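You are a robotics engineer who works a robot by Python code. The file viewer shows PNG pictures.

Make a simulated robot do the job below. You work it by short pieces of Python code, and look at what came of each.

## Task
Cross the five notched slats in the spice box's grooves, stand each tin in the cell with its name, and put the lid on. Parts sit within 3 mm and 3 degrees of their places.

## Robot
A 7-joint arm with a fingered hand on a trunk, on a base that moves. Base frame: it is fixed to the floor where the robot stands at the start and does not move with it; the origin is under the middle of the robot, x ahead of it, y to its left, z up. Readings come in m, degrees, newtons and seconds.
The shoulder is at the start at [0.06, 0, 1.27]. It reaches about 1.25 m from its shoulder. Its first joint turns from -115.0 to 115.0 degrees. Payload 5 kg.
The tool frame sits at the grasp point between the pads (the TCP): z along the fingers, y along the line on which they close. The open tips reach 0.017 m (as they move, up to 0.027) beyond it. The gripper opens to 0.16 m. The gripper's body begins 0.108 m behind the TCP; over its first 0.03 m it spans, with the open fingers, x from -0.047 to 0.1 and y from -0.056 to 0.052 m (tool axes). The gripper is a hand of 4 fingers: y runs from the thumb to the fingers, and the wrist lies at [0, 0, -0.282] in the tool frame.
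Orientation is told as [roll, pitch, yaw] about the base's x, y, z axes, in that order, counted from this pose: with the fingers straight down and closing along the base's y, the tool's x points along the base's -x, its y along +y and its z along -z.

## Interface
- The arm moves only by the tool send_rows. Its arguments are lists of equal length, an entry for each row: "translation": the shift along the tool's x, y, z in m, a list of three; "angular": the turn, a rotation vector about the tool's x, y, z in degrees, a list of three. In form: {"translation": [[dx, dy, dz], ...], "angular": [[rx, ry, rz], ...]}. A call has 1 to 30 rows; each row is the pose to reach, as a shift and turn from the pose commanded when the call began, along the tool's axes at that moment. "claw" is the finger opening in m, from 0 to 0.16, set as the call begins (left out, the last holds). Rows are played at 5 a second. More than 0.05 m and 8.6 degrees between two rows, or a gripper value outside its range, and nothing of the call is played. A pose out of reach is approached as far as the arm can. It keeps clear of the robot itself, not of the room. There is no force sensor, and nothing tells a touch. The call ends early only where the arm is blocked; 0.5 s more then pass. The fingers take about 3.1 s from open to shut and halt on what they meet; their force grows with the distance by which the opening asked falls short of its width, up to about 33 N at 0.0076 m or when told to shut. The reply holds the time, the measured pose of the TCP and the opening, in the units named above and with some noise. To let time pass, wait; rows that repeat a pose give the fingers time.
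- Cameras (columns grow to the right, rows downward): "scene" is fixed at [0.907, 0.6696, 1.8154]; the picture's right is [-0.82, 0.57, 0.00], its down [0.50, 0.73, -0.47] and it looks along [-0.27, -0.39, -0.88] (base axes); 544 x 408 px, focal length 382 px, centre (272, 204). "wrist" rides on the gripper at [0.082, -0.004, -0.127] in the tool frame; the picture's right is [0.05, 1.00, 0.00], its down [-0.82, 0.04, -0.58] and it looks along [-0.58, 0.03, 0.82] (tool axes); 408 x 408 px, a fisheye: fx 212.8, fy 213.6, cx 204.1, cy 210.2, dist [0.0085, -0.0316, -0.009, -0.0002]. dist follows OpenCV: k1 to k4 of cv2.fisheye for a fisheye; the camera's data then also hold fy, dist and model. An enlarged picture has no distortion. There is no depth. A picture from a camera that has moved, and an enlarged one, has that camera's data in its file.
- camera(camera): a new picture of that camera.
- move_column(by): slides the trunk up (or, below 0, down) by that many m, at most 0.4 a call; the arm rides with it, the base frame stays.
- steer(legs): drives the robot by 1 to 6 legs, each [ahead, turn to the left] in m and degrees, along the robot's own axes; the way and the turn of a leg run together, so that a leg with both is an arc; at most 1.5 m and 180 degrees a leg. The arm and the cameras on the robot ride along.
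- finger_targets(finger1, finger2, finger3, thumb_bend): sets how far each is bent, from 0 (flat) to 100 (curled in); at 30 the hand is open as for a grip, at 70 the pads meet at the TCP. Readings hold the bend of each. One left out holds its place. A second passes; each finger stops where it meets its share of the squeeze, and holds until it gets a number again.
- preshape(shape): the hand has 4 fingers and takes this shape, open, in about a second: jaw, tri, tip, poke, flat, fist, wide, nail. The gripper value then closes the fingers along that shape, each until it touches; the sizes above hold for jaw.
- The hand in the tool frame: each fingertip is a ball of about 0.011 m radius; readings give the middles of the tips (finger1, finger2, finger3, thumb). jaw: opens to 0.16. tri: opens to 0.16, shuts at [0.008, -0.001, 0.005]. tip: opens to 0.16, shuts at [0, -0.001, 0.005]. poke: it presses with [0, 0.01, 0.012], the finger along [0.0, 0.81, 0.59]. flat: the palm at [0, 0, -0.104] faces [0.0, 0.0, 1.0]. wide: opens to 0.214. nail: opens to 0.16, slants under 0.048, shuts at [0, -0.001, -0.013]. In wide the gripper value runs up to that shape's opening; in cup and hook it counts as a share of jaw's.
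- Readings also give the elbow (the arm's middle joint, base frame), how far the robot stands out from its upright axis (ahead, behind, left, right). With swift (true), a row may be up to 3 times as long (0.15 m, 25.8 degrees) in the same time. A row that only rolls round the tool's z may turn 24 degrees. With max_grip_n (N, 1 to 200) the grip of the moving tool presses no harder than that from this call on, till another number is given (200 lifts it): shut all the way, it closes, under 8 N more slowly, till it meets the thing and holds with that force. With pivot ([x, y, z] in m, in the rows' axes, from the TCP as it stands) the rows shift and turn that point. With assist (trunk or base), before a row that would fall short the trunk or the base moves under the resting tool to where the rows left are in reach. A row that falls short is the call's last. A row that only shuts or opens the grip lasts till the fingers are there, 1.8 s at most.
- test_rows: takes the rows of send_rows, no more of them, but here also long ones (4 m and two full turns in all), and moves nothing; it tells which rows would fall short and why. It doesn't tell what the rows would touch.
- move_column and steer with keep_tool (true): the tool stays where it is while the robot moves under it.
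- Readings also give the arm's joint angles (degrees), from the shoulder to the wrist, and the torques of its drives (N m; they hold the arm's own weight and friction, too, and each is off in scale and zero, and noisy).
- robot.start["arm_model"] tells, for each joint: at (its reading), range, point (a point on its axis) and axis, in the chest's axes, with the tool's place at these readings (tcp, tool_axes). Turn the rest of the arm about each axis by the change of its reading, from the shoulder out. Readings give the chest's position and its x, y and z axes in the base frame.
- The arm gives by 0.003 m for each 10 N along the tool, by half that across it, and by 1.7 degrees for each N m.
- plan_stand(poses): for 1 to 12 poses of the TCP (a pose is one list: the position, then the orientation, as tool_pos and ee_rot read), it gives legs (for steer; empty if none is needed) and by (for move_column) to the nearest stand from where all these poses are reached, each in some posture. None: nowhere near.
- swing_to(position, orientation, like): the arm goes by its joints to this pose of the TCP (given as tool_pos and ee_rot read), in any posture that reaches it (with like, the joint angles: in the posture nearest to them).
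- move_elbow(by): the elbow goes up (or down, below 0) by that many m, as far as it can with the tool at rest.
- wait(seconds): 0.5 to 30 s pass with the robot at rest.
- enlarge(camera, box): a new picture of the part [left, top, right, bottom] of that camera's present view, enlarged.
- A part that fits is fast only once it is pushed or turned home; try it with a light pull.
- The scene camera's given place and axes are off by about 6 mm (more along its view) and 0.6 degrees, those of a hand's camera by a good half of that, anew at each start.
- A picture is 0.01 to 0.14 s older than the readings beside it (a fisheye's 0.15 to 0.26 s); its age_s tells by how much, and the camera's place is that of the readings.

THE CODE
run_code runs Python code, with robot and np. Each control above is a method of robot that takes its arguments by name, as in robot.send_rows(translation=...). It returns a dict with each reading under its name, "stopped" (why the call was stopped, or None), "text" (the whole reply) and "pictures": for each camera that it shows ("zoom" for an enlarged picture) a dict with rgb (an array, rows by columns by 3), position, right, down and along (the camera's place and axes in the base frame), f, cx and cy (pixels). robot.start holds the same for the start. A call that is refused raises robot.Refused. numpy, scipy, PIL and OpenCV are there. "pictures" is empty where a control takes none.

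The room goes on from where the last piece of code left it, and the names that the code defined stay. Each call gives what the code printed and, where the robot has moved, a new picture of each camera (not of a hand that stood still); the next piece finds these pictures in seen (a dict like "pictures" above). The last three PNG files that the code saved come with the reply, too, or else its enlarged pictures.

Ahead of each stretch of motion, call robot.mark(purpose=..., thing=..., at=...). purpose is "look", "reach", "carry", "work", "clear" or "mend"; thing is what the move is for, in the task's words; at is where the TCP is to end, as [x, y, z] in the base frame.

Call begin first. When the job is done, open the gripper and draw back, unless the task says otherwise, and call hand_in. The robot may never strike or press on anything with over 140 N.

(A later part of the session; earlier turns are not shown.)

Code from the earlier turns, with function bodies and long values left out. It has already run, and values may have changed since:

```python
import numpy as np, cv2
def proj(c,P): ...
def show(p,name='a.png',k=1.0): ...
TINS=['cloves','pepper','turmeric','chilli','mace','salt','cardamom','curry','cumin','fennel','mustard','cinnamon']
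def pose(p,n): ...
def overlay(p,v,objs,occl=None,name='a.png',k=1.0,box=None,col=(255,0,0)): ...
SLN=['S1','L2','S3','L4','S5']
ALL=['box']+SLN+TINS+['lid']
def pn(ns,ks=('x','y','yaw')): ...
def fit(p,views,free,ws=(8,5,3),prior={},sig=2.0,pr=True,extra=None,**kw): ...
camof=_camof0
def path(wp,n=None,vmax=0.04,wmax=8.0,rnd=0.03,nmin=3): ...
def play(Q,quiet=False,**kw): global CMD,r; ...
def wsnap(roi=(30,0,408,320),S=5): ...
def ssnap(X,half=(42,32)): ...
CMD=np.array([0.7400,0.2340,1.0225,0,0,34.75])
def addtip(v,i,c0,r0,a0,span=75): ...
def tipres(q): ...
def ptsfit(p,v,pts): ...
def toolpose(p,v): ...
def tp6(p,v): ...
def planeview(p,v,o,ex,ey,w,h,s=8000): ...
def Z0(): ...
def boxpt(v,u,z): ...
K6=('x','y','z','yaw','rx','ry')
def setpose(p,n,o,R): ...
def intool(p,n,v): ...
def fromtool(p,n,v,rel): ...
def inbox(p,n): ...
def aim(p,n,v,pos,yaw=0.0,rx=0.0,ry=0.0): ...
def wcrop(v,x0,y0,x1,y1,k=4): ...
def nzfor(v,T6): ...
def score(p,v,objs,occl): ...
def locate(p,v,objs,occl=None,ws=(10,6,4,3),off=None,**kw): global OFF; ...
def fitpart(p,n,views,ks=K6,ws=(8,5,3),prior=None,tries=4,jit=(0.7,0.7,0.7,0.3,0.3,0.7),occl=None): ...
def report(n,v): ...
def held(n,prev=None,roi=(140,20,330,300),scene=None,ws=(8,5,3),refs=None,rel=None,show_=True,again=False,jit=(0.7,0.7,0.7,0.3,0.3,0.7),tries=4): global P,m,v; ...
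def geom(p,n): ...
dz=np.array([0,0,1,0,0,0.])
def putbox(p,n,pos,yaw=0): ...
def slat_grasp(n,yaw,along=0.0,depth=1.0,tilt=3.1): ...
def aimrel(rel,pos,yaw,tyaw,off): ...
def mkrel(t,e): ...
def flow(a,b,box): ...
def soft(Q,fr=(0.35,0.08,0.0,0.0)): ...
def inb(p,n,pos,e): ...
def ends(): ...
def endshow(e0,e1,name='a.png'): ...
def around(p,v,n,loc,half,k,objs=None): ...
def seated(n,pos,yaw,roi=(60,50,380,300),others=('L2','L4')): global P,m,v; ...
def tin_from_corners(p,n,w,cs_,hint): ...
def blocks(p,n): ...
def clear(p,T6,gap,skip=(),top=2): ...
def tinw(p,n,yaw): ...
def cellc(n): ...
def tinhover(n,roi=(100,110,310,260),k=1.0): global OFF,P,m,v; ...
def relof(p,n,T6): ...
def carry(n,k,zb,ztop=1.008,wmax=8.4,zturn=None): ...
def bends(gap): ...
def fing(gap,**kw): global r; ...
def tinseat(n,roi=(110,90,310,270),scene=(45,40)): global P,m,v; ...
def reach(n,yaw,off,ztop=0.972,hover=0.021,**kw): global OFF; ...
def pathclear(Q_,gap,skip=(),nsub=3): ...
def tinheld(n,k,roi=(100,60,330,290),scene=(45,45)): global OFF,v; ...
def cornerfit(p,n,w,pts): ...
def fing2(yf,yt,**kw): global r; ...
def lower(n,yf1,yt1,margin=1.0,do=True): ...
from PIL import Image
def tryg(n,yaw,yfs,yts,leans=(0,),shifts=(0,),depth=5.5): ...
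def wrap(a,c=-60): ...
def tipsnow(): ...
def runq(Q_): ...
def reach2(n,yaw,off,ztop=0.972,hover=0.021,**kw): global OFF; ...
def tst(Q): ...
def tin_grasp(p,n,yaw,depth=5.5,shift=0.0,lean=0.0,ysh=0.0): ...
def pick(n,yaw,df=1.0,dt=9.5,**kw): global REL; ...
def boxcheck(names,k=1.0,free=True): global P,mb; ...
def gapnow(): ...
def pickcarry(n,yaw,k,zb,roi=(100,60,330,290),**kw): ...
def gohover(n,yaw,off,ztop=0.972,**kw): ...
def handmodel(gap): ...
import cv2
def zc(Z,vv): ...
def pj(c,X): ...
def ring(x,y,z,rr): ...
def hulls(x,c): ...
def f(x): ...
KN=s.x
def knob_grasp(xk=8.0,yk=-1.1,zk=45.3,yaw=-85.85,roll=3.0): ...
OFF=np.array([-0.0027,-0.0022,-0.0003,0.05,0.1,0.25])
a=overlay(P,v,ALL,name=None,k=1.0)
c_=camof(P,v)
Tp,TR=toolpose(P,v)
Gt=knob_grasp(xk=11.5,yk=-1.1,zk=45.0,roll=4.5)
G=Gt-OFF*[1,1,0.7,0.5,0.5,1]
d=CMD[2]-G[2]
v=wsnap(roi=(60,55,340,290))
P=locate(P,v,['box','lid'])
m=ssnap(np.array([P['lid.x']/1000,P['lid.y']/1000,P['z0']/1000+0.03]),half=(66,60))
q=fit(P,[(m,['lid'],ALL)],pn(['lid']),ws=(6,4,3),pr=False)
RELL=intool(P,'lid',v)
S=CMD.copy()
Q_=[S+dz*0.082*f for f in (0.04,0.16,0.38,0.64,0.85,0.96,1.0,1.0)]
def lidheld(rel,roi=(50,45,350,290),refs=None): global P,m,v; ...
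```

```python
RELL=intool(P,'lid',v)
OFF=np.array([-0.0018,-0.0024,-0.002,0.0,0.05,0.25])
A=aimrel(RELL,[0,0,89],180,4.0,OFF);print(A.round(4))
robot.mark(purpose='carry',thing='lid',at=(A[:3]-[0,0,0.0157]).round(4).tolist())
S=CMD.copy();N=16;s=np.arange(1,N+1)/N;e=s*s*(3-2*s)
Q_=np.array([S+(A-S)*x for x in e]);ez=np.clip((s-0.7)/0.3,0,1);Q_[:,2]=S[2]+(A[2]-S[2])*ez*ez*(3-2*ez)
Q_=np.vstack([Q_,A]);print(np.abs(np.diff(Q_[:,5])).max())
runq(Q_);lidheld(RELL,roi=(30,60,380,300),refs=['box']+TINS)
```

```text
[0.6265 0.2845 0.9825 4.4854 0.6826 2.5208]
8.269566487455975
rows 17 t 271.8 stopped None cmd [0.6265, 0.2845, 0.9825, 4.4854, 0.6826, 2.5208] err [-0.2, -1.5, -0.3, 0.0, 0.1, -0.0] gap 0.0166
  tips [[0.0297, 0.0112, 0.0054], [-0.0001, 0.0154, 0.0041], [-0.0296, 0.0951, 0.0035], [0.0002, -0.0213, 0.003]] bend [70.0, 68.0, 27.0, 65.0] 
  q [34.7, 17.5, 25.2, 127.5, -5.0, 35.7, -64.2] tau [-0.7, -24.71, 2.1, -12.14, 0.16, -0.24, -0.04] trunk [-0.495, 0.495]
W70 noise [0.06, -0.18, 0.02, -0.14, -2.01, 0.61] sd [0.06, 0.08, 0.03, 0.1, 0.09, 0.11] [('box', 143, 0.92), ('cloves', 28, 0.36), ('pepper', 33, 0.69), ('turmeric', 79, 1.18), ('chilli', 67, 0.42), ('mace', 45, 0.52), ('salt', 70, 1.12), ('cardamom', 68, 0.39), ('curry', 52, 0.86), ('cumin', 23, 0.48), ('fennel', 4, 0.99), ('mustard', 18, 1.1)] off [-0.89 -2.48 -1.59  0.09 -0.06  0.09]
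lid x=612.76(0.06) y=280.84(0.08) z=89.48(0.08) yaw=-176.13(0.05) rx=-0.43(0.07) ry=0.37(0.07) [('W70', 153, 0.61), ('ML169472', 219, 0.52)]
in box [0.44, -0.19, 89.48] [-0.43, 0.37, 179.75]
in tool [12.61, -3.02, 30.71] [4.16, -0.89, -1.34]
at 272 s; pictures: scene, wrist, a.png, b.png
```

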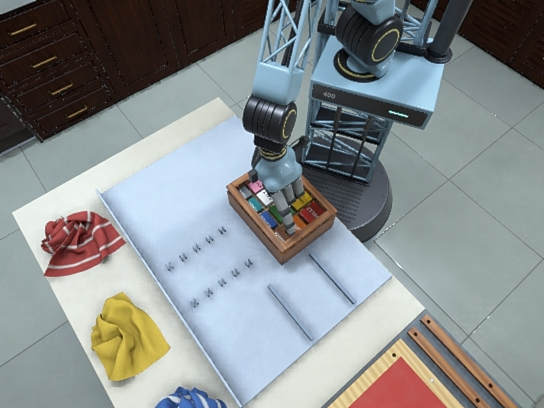

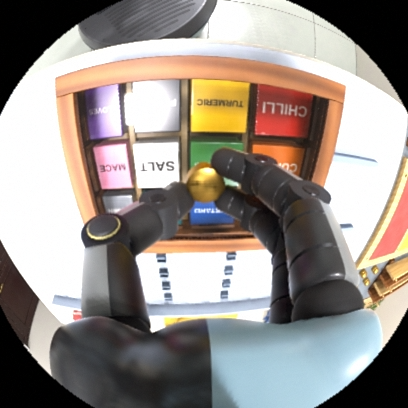

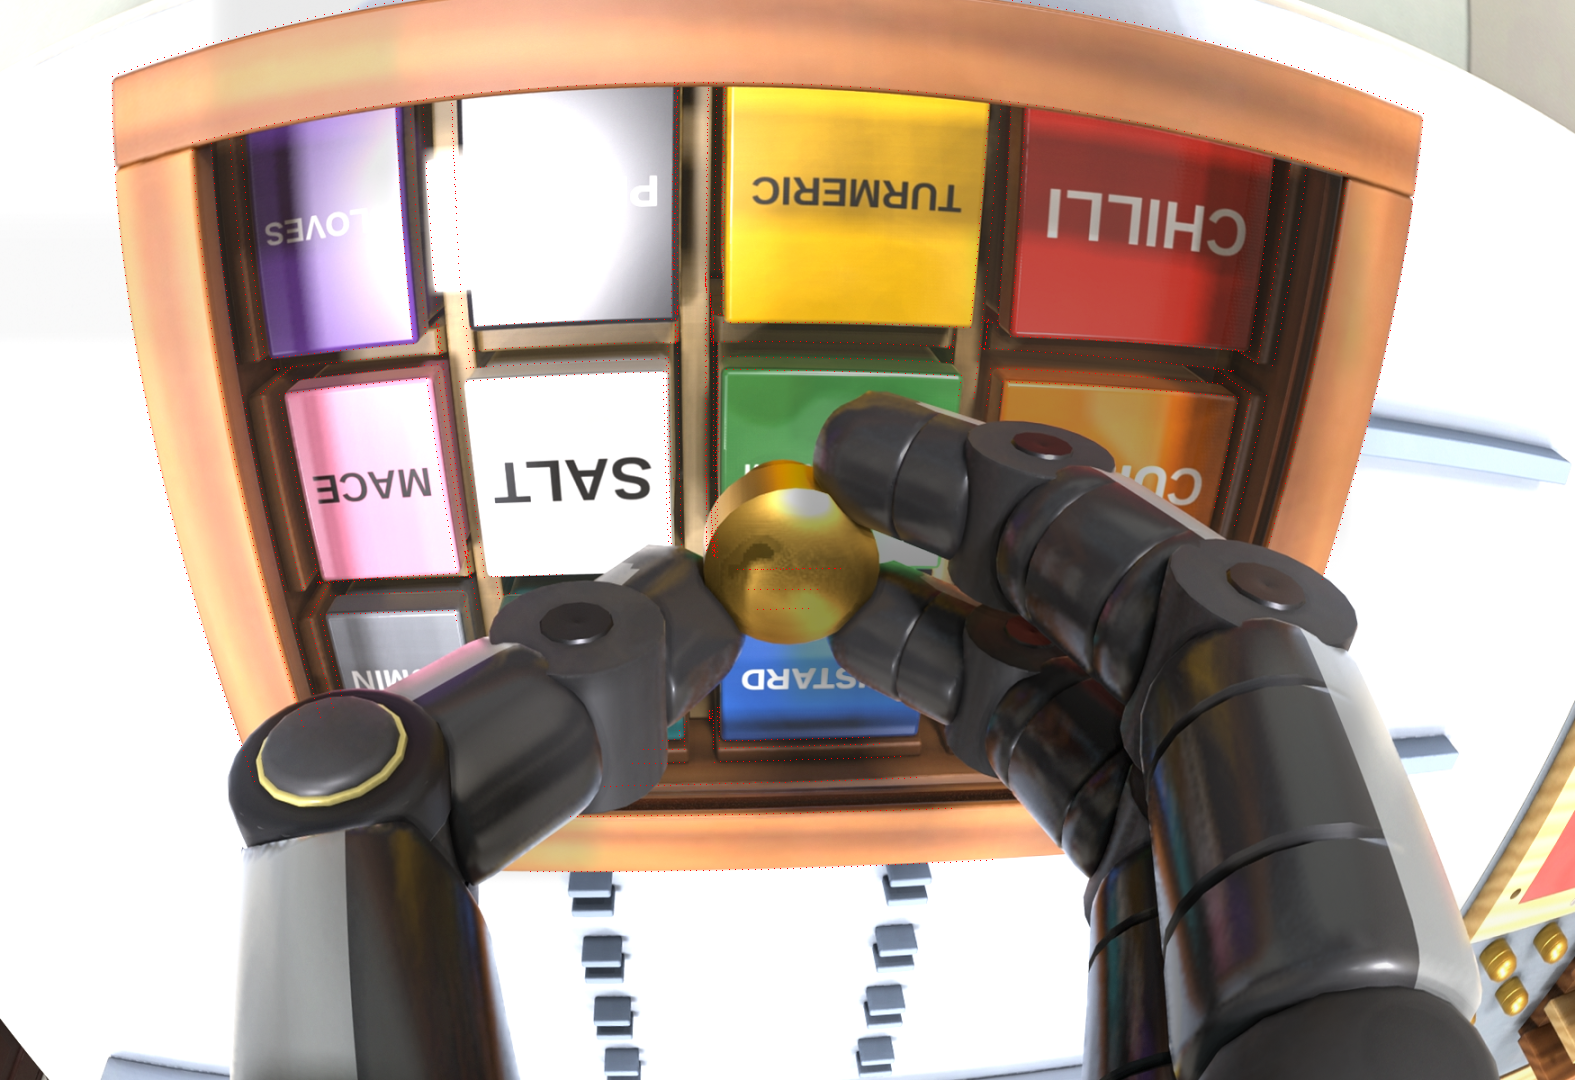

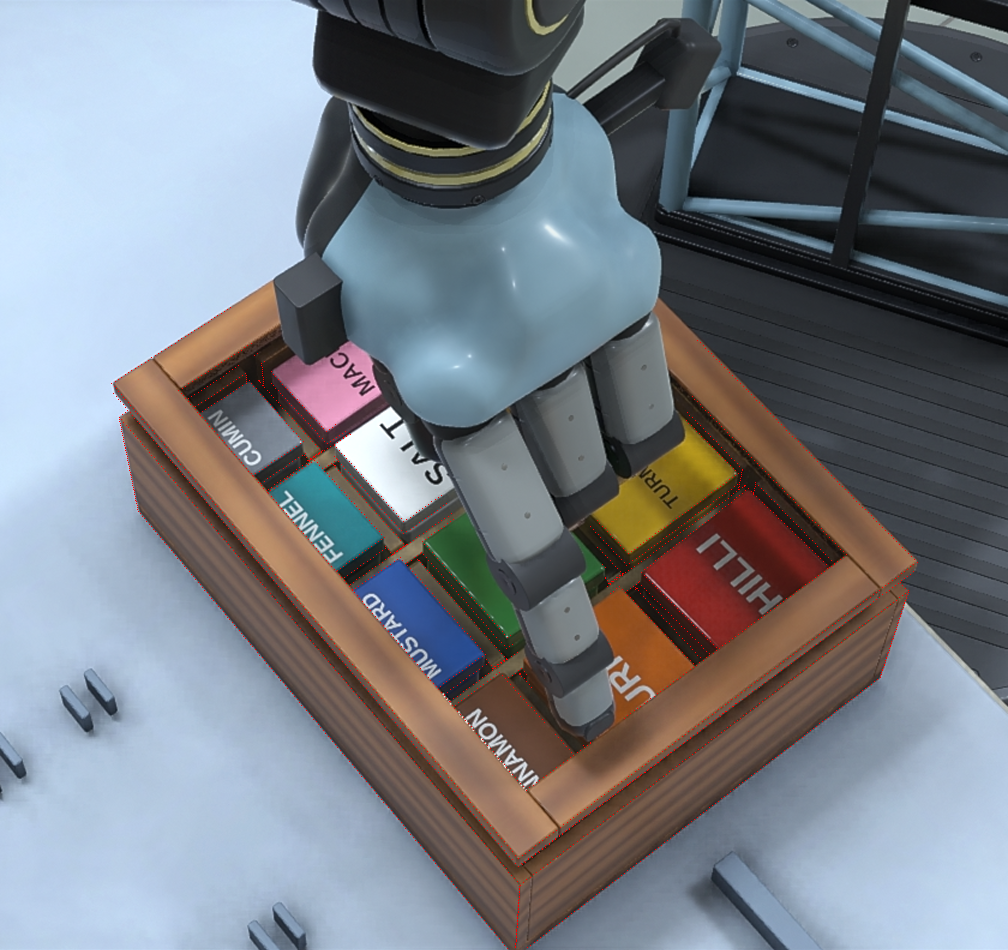

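```python
RELL=intool(P,'lid',v)
zs=[87,83.5,81,79,77,75.2,73.8,73.0]
Q_=np.array([aim(P,'lid',v,[0,0.1,z],yaw=180) for z in zs]);print(Q_[[0,-1]].round(4))
play(Q_)
lidheld(RELL,roi=(30,45,380,300),refs=['box']+TINS)
```

```text
[[0.6263 0.285  0.9799 4.0474 1.0375 2.7649]
 [0.6263 0.285  0.9659 4.0474 1.0375 2.7649]]
rows 8 t 273.7 stopped None cmd [0.6263, 0.285, 0.9659, 4.0474, 1.0375, 2.7649] err [-0.5, -0.8, -0.2, -0.0, -0.0, 0.2] gap 0.0168
  tips [[0.0297, 0.0112, 0.0054], [-0.0001, 0.0154, 0.0041], [-0.0296, 0.0951, 0.0035], [0.0002, -0.0213, 0.003]] bend [70.0, 68.0, 27.0, 65.0] 
  q [33.6, 19.3, 24.4, 127.8, -6.6, 34.1, -63.1] tau [-0.18, -25.06, 3.04, -11.26, 0.23, -0.35, -0.13] trunk [-0.495, 0.495]
W71 noise [-0.06, 0.04, 0.09, -0.4, -2.62, 0.92] sd [0.07, 0.08, 0.03, 0.09, 0.07, 0.12] [('box', 33, 1.3), ('cloves', 44, 0.24), ('pepper', 59, 1.15), ('turmeric', 80, 0.64), ('chilli', 67, 0.2), ('mace', 78, 0.7), ('salt', 72, 0.91), ('cardamom', 44, 0.49), ('curry', 42, 0.91), ('cumin', 24, 0.14), ('fennel', 10, 1.18), ('mustard', 32, 0.41)] off [-1.14 -2.41 -0.24  0.09 -0.    0.26]
lid x=612.40(0.05) y=281.38(0.11) z=74.16(0.07) yaw=-175.67(0.04) rx=0.01(0.09) ry=-0.05(0.07) [('W71', 166, 0.36), ('ML634691', 189, 0.65)]
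in box [0.13, 0.37, 74.16] [0.01, -0.05, -179.79]
in tool [12.21, -2.8, 30.91] [4.17, -0.88, -1.37]
at 274 s; pictures: scene, wrist, a.png, b.png
```

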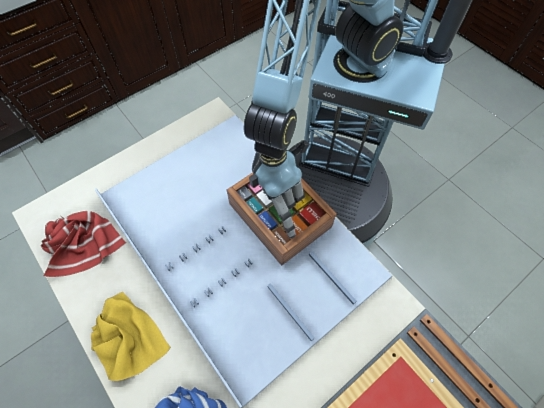

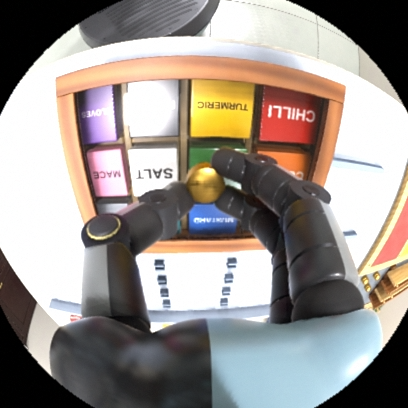

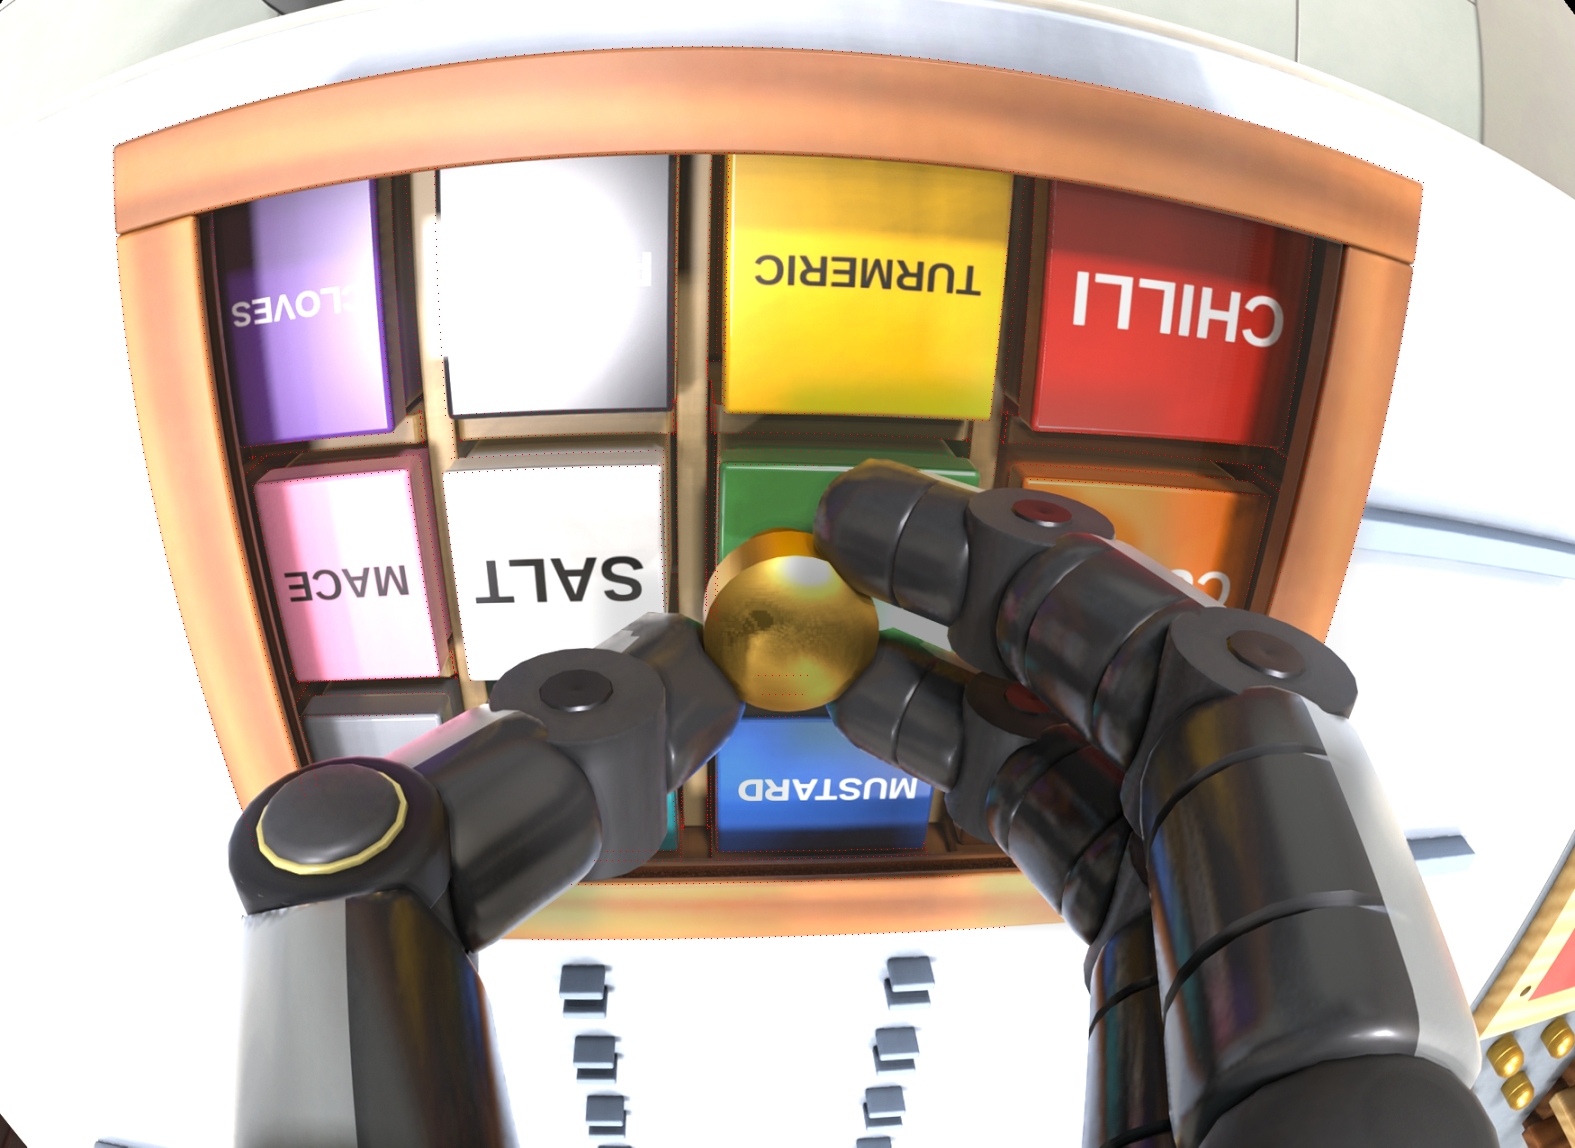

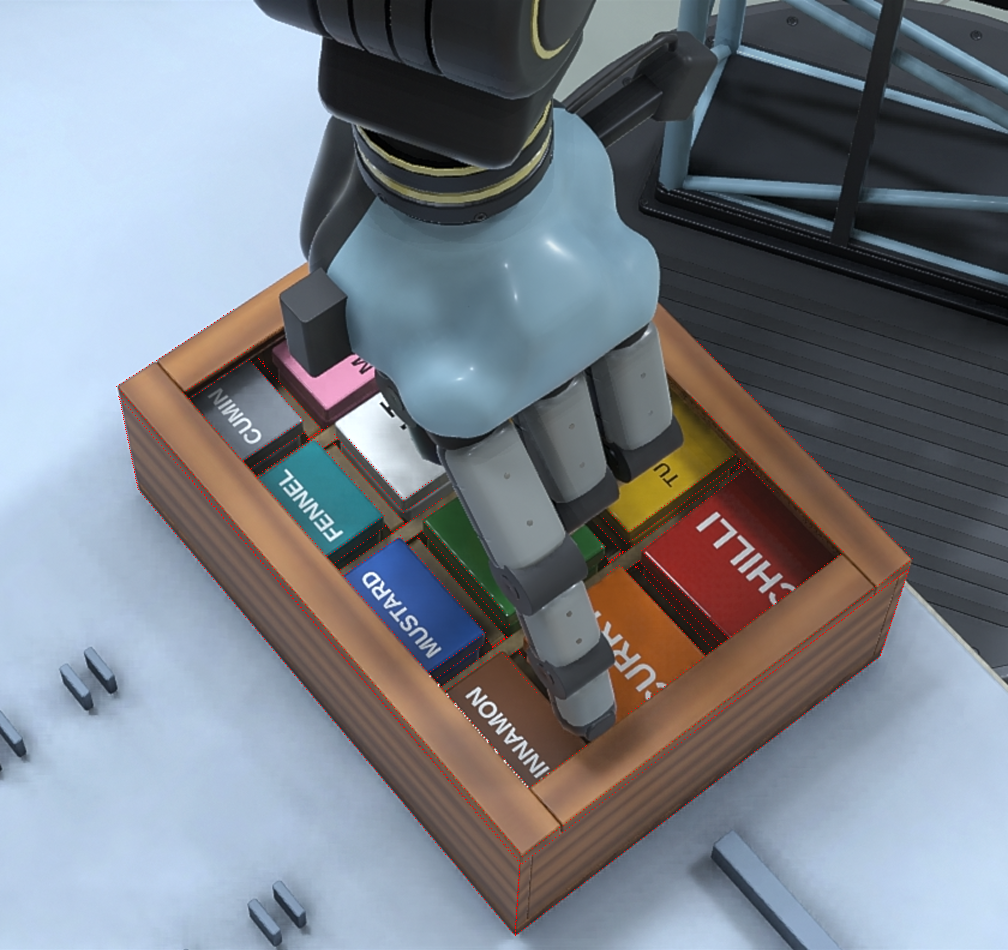

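```python
Z0=CMD.copy();z_a=inbox(P,'lid')[0][2]
robot.mark(purpose='work',thing='lid',at=(Z0[:3]-[0,0,0.005]).round(4).tolist())
play([Z0-dz*0.002,Z0-dz*0.004,Z0-dz*0.005])
Pa=dict(P);OFF=OFF+dz*0.004
v=wsnap(roi=(30,45,380,300));P=locate(P,v,['box']+TINS)
m=ssnap(pose(P,'lid')[0]/1000,half=(70,66));m['id']='ML%d'%np.random.randint(1e6)
P=fitpart(P,'lid',[v,m],ws=(10,6,4,3),jit=(0.4,0.4,0.7,0.2,0.3,0.3),tries=4);report('lid',v)
z=robot.enlarge(camera='scene',box=[265,243,305,273])['pictures']['zoom'];Image.fromarray(z['rgb']).resize((1088,816),Image.LANCZOS).save('b.png')
```

```text
rows 3 t 274.3 stopped None cmd [0.6263, 0.285, 0.9609, 4.0474, 1.0375, 2.7649] err [0.1, 0.1, 2.5, -0.0, -0.0, 0.2] gap 0.0168
  tips [[0.0297, 0.0112, 0.0054], [-0.0001, 0.0154, 0.0041], [-0.0296, 0.0951, 0.0035], [0.0002, -0.0213, 0.003]] bend [70.0, 68.0, 27.0, 65.0] 
  q [33.6, 19.4, 24.3, 127.8, -6.6, 34.0, -63.0] tau [0.54, -20.69, 1.62, -7.95, -0.03, 0.04, -0.06] trunk [-0.495, 0.495]
W72 noise [-0.08, 0.04, 0.11, -0.41, -2.51, 0.66] sd [0.07, 0.08, 0.03, 0.09, 0.07, 0.11] [('box', 55, 1.32), ('cloves', 52, 0.35), ('pepper', 59, 1.13), ('turmeric', 79, 0.63), ('chilli', 67, 0.24), ('mace', 78, 0.61), ('salt', 73, 0.95), ('cardamom', 43, 0.52), ('curry', 42, 0.81), ('cumin', 25, 0.36), ('fennel', 10, 0.98), ('mustard', 34, 0.45)] off [-1.16 -2.4   3.99  0.07 -0.    0.26]
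lid x=612.46(0.05) y=281.20(0.11) z=73.84(0.08) yaw=-175.68(0.04) rx=-0.11(0.08) ry=0.08(0.07) [('W72', 167, 0.33), ('ML441598', 184, 0.57)]
in box [0.17, 0.19, 73.84] [-0.11, 0.08, -179.8]
in tool [12.15, -2.96, 30.46] [4.03, -1.02, -1.37]
at 274 s; pictures: scene, wrist, b.png
```

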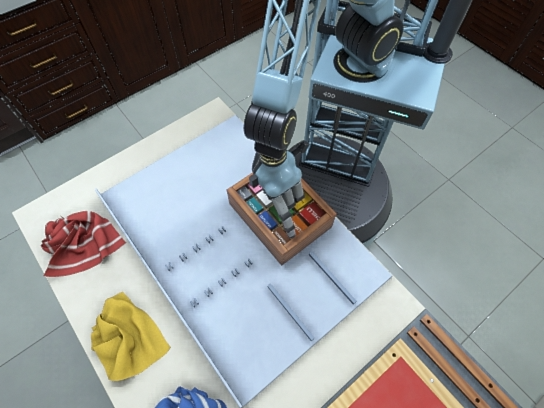

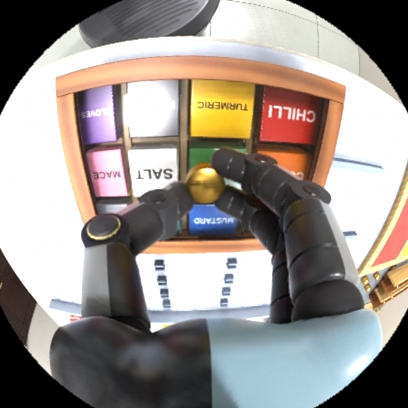

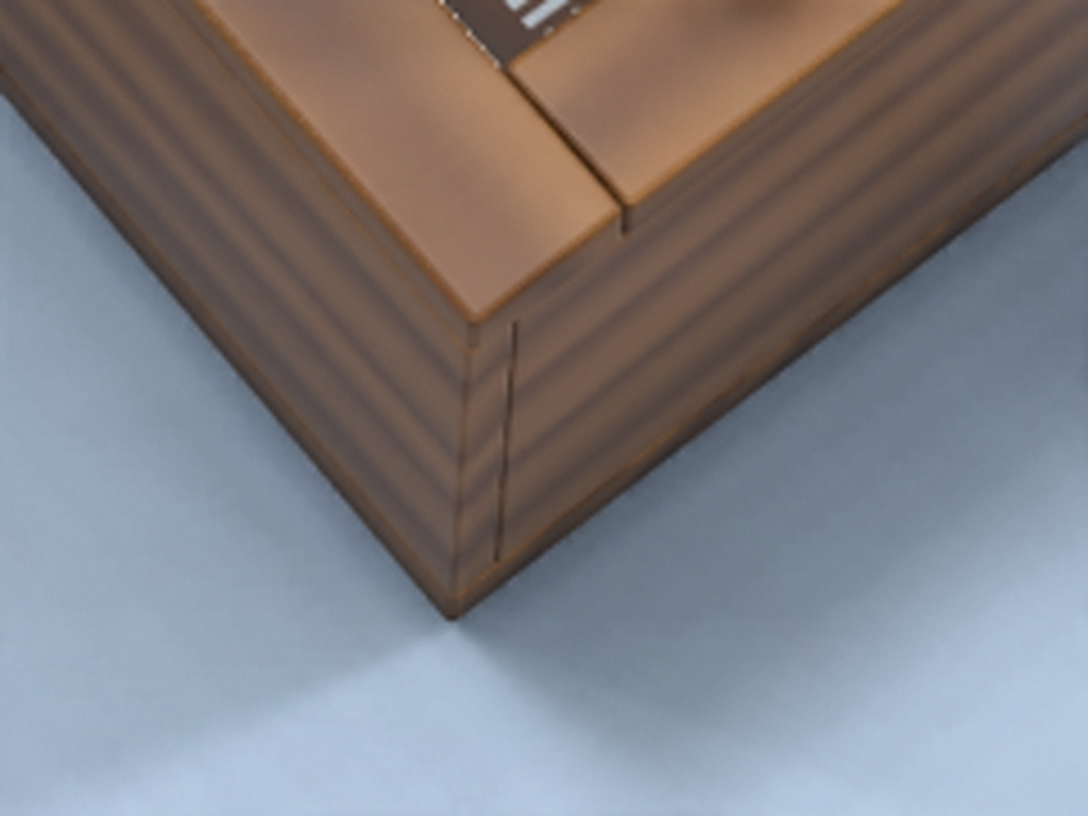

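```python
play([Z0-dz*0.0075,Z0-dz*0.004,Z0+dz*0.0003],quiet=True)
E=np.array([0.66,0.06,1.07,0,0,0.0])
robot.mark(purpose='clear',thing='lid',at=E[:3].tolist())
play([CMD.copy()],claw=0.05)
up=CMD.copy();up[2]=1.05
Q_=path([up,E],vmax=0.035,wmax=6,rnd=0.035);print(len(Q_),tst(Q_),(Q_[:3,:3]-CMD[:3]).round(4))
if gapnow()>40: play(Q_,claw=0.13)
```

```text
rows 3 t 275.2 stopped None cmd [0.6263, 0.285, 0.9662, 4.0474, 1.0375, 2.7649] err [0.3, 0.1, -2.4, -0.0, 0.1, 0.2] gap 0.0168
rows 1 t 276.9 stopped None cmd [0.6263, 0.285, 0.9662, 4.0474, 1.0375, 2.7649] err [-1.3, -0.5, -1.8, 0.1, 0.1, 0.2] gap 0.0502
  tips [[0.0295, 0.0352, 0.0065], [-0.0001, 0.0361, 0.006], [-0.0304, 0.1237, -0.0137], [0.0007, -0.0386, 0.0034]] bend [58.0, 58.0, 1.0, 57.0] 
  q [33.6, 19.3, 24.4, 127.8, -6.6, 34.2, -63.1] tau [-0.51, -23.6, 2.6, -10.65, 0.18, -0.33, -0.1] trunk [-0.495, 0.495]
12 every row is in reach [[ 0.      0.      0.0056]
 [ 0.      0.      0.0222]
 [ 0.     -0.0001  0.05  ]]
rows 12 t 279.8 stopped None cmd [0.66, 0.06, 1.07, 0.0, 0.0, 0.0] err [1.0, -1.0, -0.1, 0.3, 0.1, 0.2] gap 0.1298
  tips [[0.0295, 0.0753, 0.0075], [0.0, 0.0749, 0.007], [-0.0297, 0.1219, -0.012], [-0.0004, -0.078, 0.0049]] bend [38.0, 38.0, 3.0, 38.0] 
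  q [51.4, 8.1, 15.6, 124.4, -2.6, 47.9, -89.4] tau [-0.84, -19.37, 0.81, -13.16, 0.04, -0.11, -0.05] trunk [-0.495, 0.495]
at 280 s; pictures: scene, wrist
```

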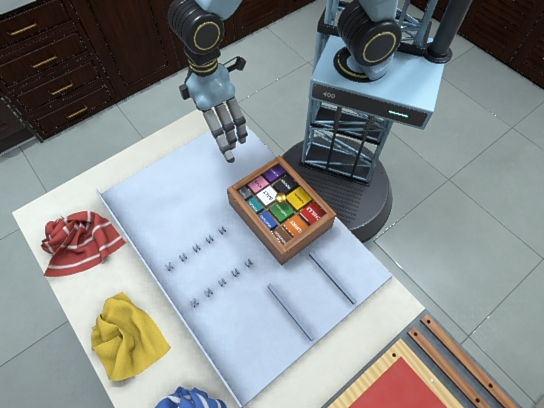

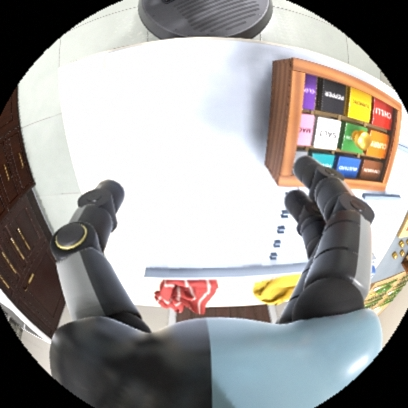

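```python
mb=ssnap(np.array([P['box.x']/1000,P['box.y']/1000,P['z0']/1000+0.05]),half=(62,62));mb['id']='MBfinal'
v=wsnap(roi=(255,45,405,200));P=locate(P,v,['box']+TINS)
q=fit(P,[(mb,['box'],ALL)],['box.x','box.y','box.yaw'],ws=(6,4,3),pr=False);print('box moved',[round(q['box.'+k_]-P['box.'+k_],2) for k_ in ('x','y','yaw')])
P=fitpart(P,'lid',[v,mb],ws=(6,4,3),jit=(0.4,0.4,0.5,0.2,0.2,0.2),tries=3);print('lid',[x.round(2) for x in inbox(P,'lid')])
for n_ in TINS:
    try:
        q=fit(P,[(mb,[n_],ALL)],pn([n_]),ws=(6,4,3),pr=False);a,b=inbox(q,n_);print('%-9s %s yaw %.2f %s'%(n_,(a[:2]-cellc(n_)).round(2),b[2],fit.parts[0][2:]))
    except Exception as e:print(n_,'hidden')
Image.fromarray(mb['rgb']).resize((1116,1116),Image.LANCZOS).save('a.png');Image.fromarray(v['rgb']).save('b.png')
```

```text
W73 noise [-0.02, 0.01, 0.07, 0.5, 0.17, 0.73] sd [0.06, 0.08, 0.04, 0.32, 0.19, 0.32] [('box', 152, 0.31), ('cloves', 23, 0.62), ('pepper', 59, 0.66), ('turmeric', 65, 0.45), ('chilli', 60, 0.31), ('mace', 35, 0.19), ('salt', 85, 0.61), ('cardamom', 92, 0.2), ('curry', 91, 0.43), ('cumin', 12, 0.1), ('fennel', 34, 0.35), ('mustard', 56, 0.5), ('cinnamon', 64, 2.09)] off [ 0.03 -0.5  -0.81  0.39  0.13  0.15]
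box moved [-0.14, 0.02, -0.02]
lid x=612.02(0.07) y=281.25(0.07) z=73.84(0.10) yaw=-176.40(0.05) rx=0.05(0.05) ry=0.11(0.10) [('W73', 219, 0.21), ('MBfinal', 273, 0.28)]
lid [array([-0.26,  0.27, 73.84]), array([  0.05,   0.11, 179.48])]
cloves hidden
pepper hidden
turmeric hidden
chilli hidden
mace hidden
salt hidden
cardamom hidden
curry hidden
cumin hidden
fennel hidden
mustard hidden
cinnamon hidden
at 280 s; pictures: a.png, b.png
```

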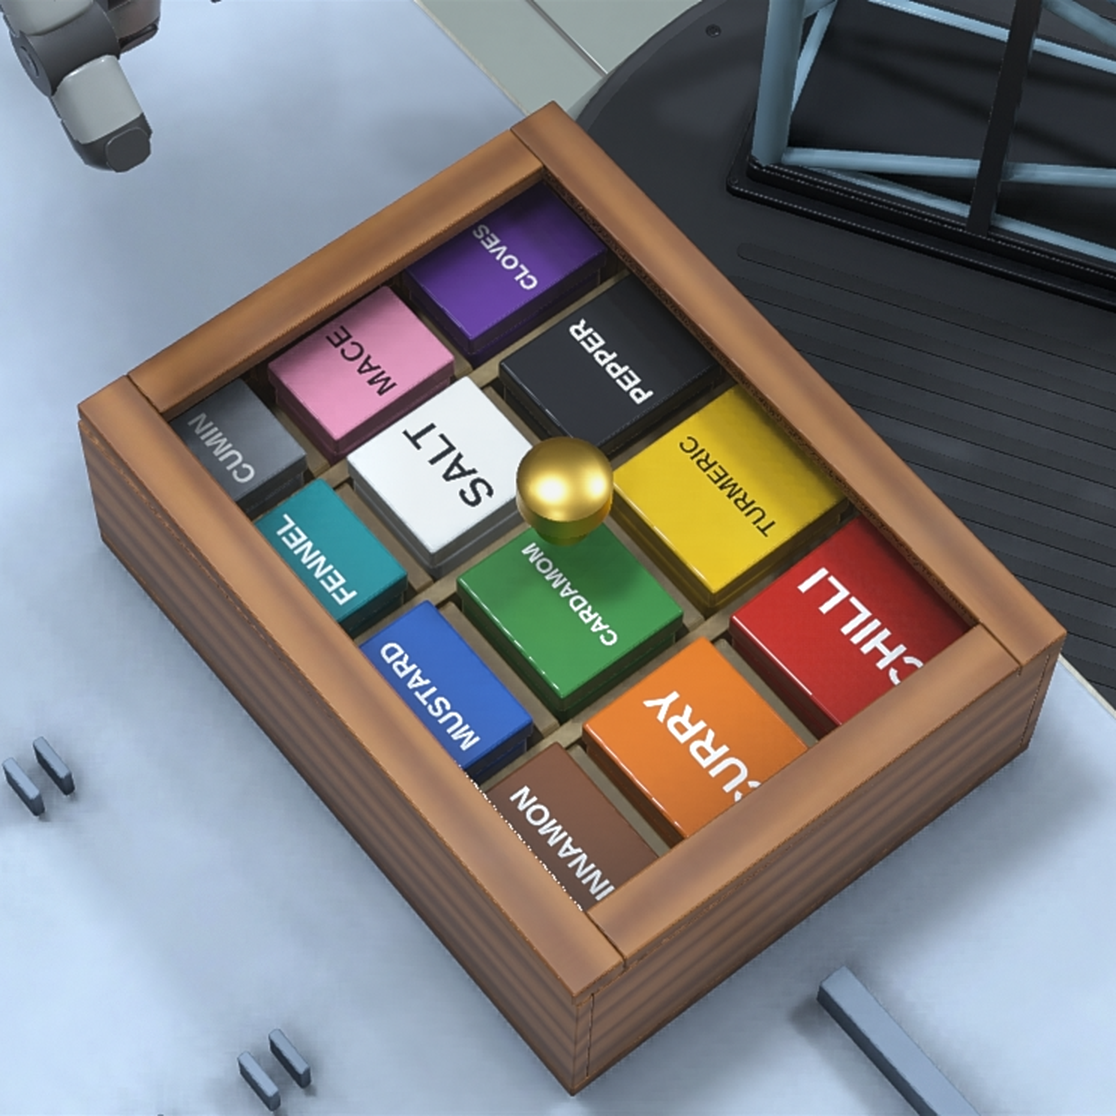

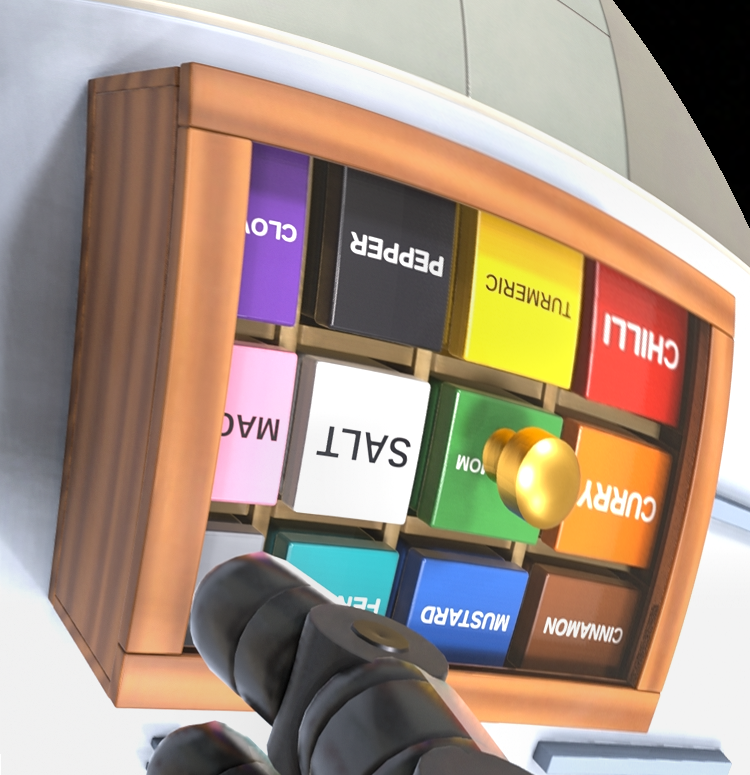

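```python
import traceback
for n_ in TINS:
    try:
        q=fit(P,[(mb,[n_],ALL)],pn([n_]),ws=(6,4,3),pr=False);a,b=inbox(q,n_);print('%-9s %s yaw %.2f %s'%(n_,(a[:2]-cellc(n_)).round(2),b[2],fit.parts[0][2:]))
    except Exception as e:
        if n_=='cloves':traceback.print_exc()
        try:
            q=fit(P,[(v,[n_],ALL),(mb,[n_],ALL)],pn([n_]),ws=(5,3),pr=False);a,b=inbox(q,n_);print('%-9s both %s yaw %.2f %s'%(n_,(a[:2]-cellc(n_)).round(2),b[2],[p_[2:] for p_ in fit.parts]))
        except Exception as e2:print(n_,repr(e2))
overlay(P,mb,ALL,name='a.png',k=1.5)
```

```text
Traceback (most recent call last):
  File "code176", line 4, in <module>
    q=fit(P,[(mb,[n_],ALL)],pn([n_]),ws=(6,4,3),pr=False);a,b=inbox(q,n_);print('%-9s %s yaw %.2f %s'%(n_,(a[:2]-cellc(n_)).round(2),b[2],fit.parts[0][2:]))
                                                                                                                 ~~~~~^^^^
  File "code93", line 37, in cellc
    i=TINS.index(n);return np.array([v0[i//4]+r_[i//4]/2,u0[i%4]+c_[i%4]/2])
                                                                 ~~^^^^^
KeyError: 0
cloves KeyError(0)
pepper KeyError(1)
turmeric KeyError(2)
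chilli KeyError(3)
mace KeyError(0)
salt KeyError(1)
cardamom KeyError(2)
curry KeyError(3)
cumin KeyError(0)
fennel KeyError(1)
mustard KeyError(2)
cinnamon KeyError(3)
at 280 s; pictures: a.png
```

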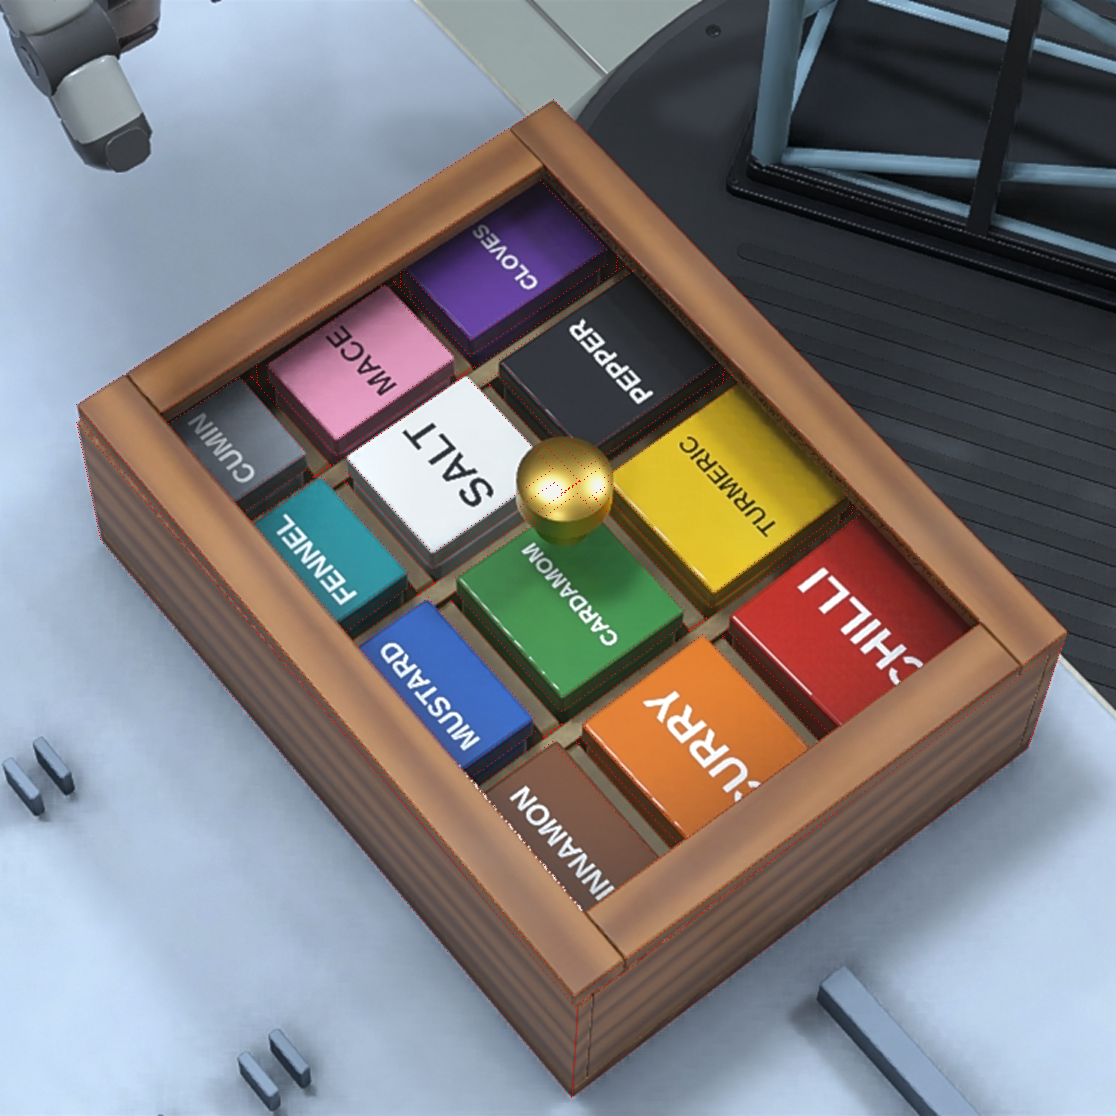

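```python
c_=[P['c%d'%i] for i in range(4)];print([cellc(x).round(1) for x in ('cloves','cinnamon')])
for n_ in TINS:
    q=fit(P,[(mb,[n_],ALL)],pn([n_]),ws=(6,4,3),pr=False);a,b=inbox(q,n_);print('%-9s %s yaw %.2f %s'%(n_,(a[:2]-cellc(n_)).round(2),b[2],fit.parts[0][2:]))
for n_ in SLN:
    try:
        q=fit(P,[(mb,[n_],ALL),(v,[n_],ALL)],pn([n_]),ws=(4,3),pr=False,prior={n_+'.x':(P[n_+'.x'],1.0),n_+'.y':(P[n_+'.y'],1.0)});print(n_,(inbox(q,n_)[0]-inbox(P,n_)[0]).round(2),inbox(q,n_)[1].round(2))
    except Exception as e:print(n_,repr(e))
```

```text
[array([-51.9, -89.7]), array([59.8, 77.8])]
cloves    [ 1.39 -0.08] yaw 0.21 (72, 0.17)
pepper    [-0.42  1.54] yaw -0.09 (94, 0.2)
turmeric  [0.02 1.16] yaw 0.41 (110, 0.24)
chilli    [-0.05 -0.67] yaw 2.01 (50, 0.09)
mace      [-0.4   2.15] yaw 0.58 (113, 0.28)
salt      [ 0.7  -0.88] yaw 0.12 (119, 0.33)
cardamom  [0.33 0.49] yaw -0.50 (119, 0.29)
curry     [1.12 0.42] yaw 0.55 (69, 0.22)
cumin     [-0.73  0.6 ] yaw -0.33 (52, 0.19)
fennel    [ 0.75 -0.07] yaw 0.47 (52, 0.29)
mustard   [1.37 0.3 ] yaw -0.22 (51, 0.04)
cinnamon  [ 0.52 -0.27] yaw -0.31 (36, 0.06)
S1 [0.   0.16 0.  ] [ 0.03 -0.17 89.91]
L2 [-0.09  0.74  0.  ] [-0.    0.03 -0.15]
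S3 [-0.    0.22  0.  ] [ 0.06 -0.1  90.23]
L4 [ 0.11 -0.82  0.  ] [ 0.   -0.1  -0.07]
S5 [0.   0.48 0.  ] [-0.02 -0.14 89.99]
at 280 s; pictures: none, as the robot has not moved
```

Request:
hand_in()

```text
Handed in.
```

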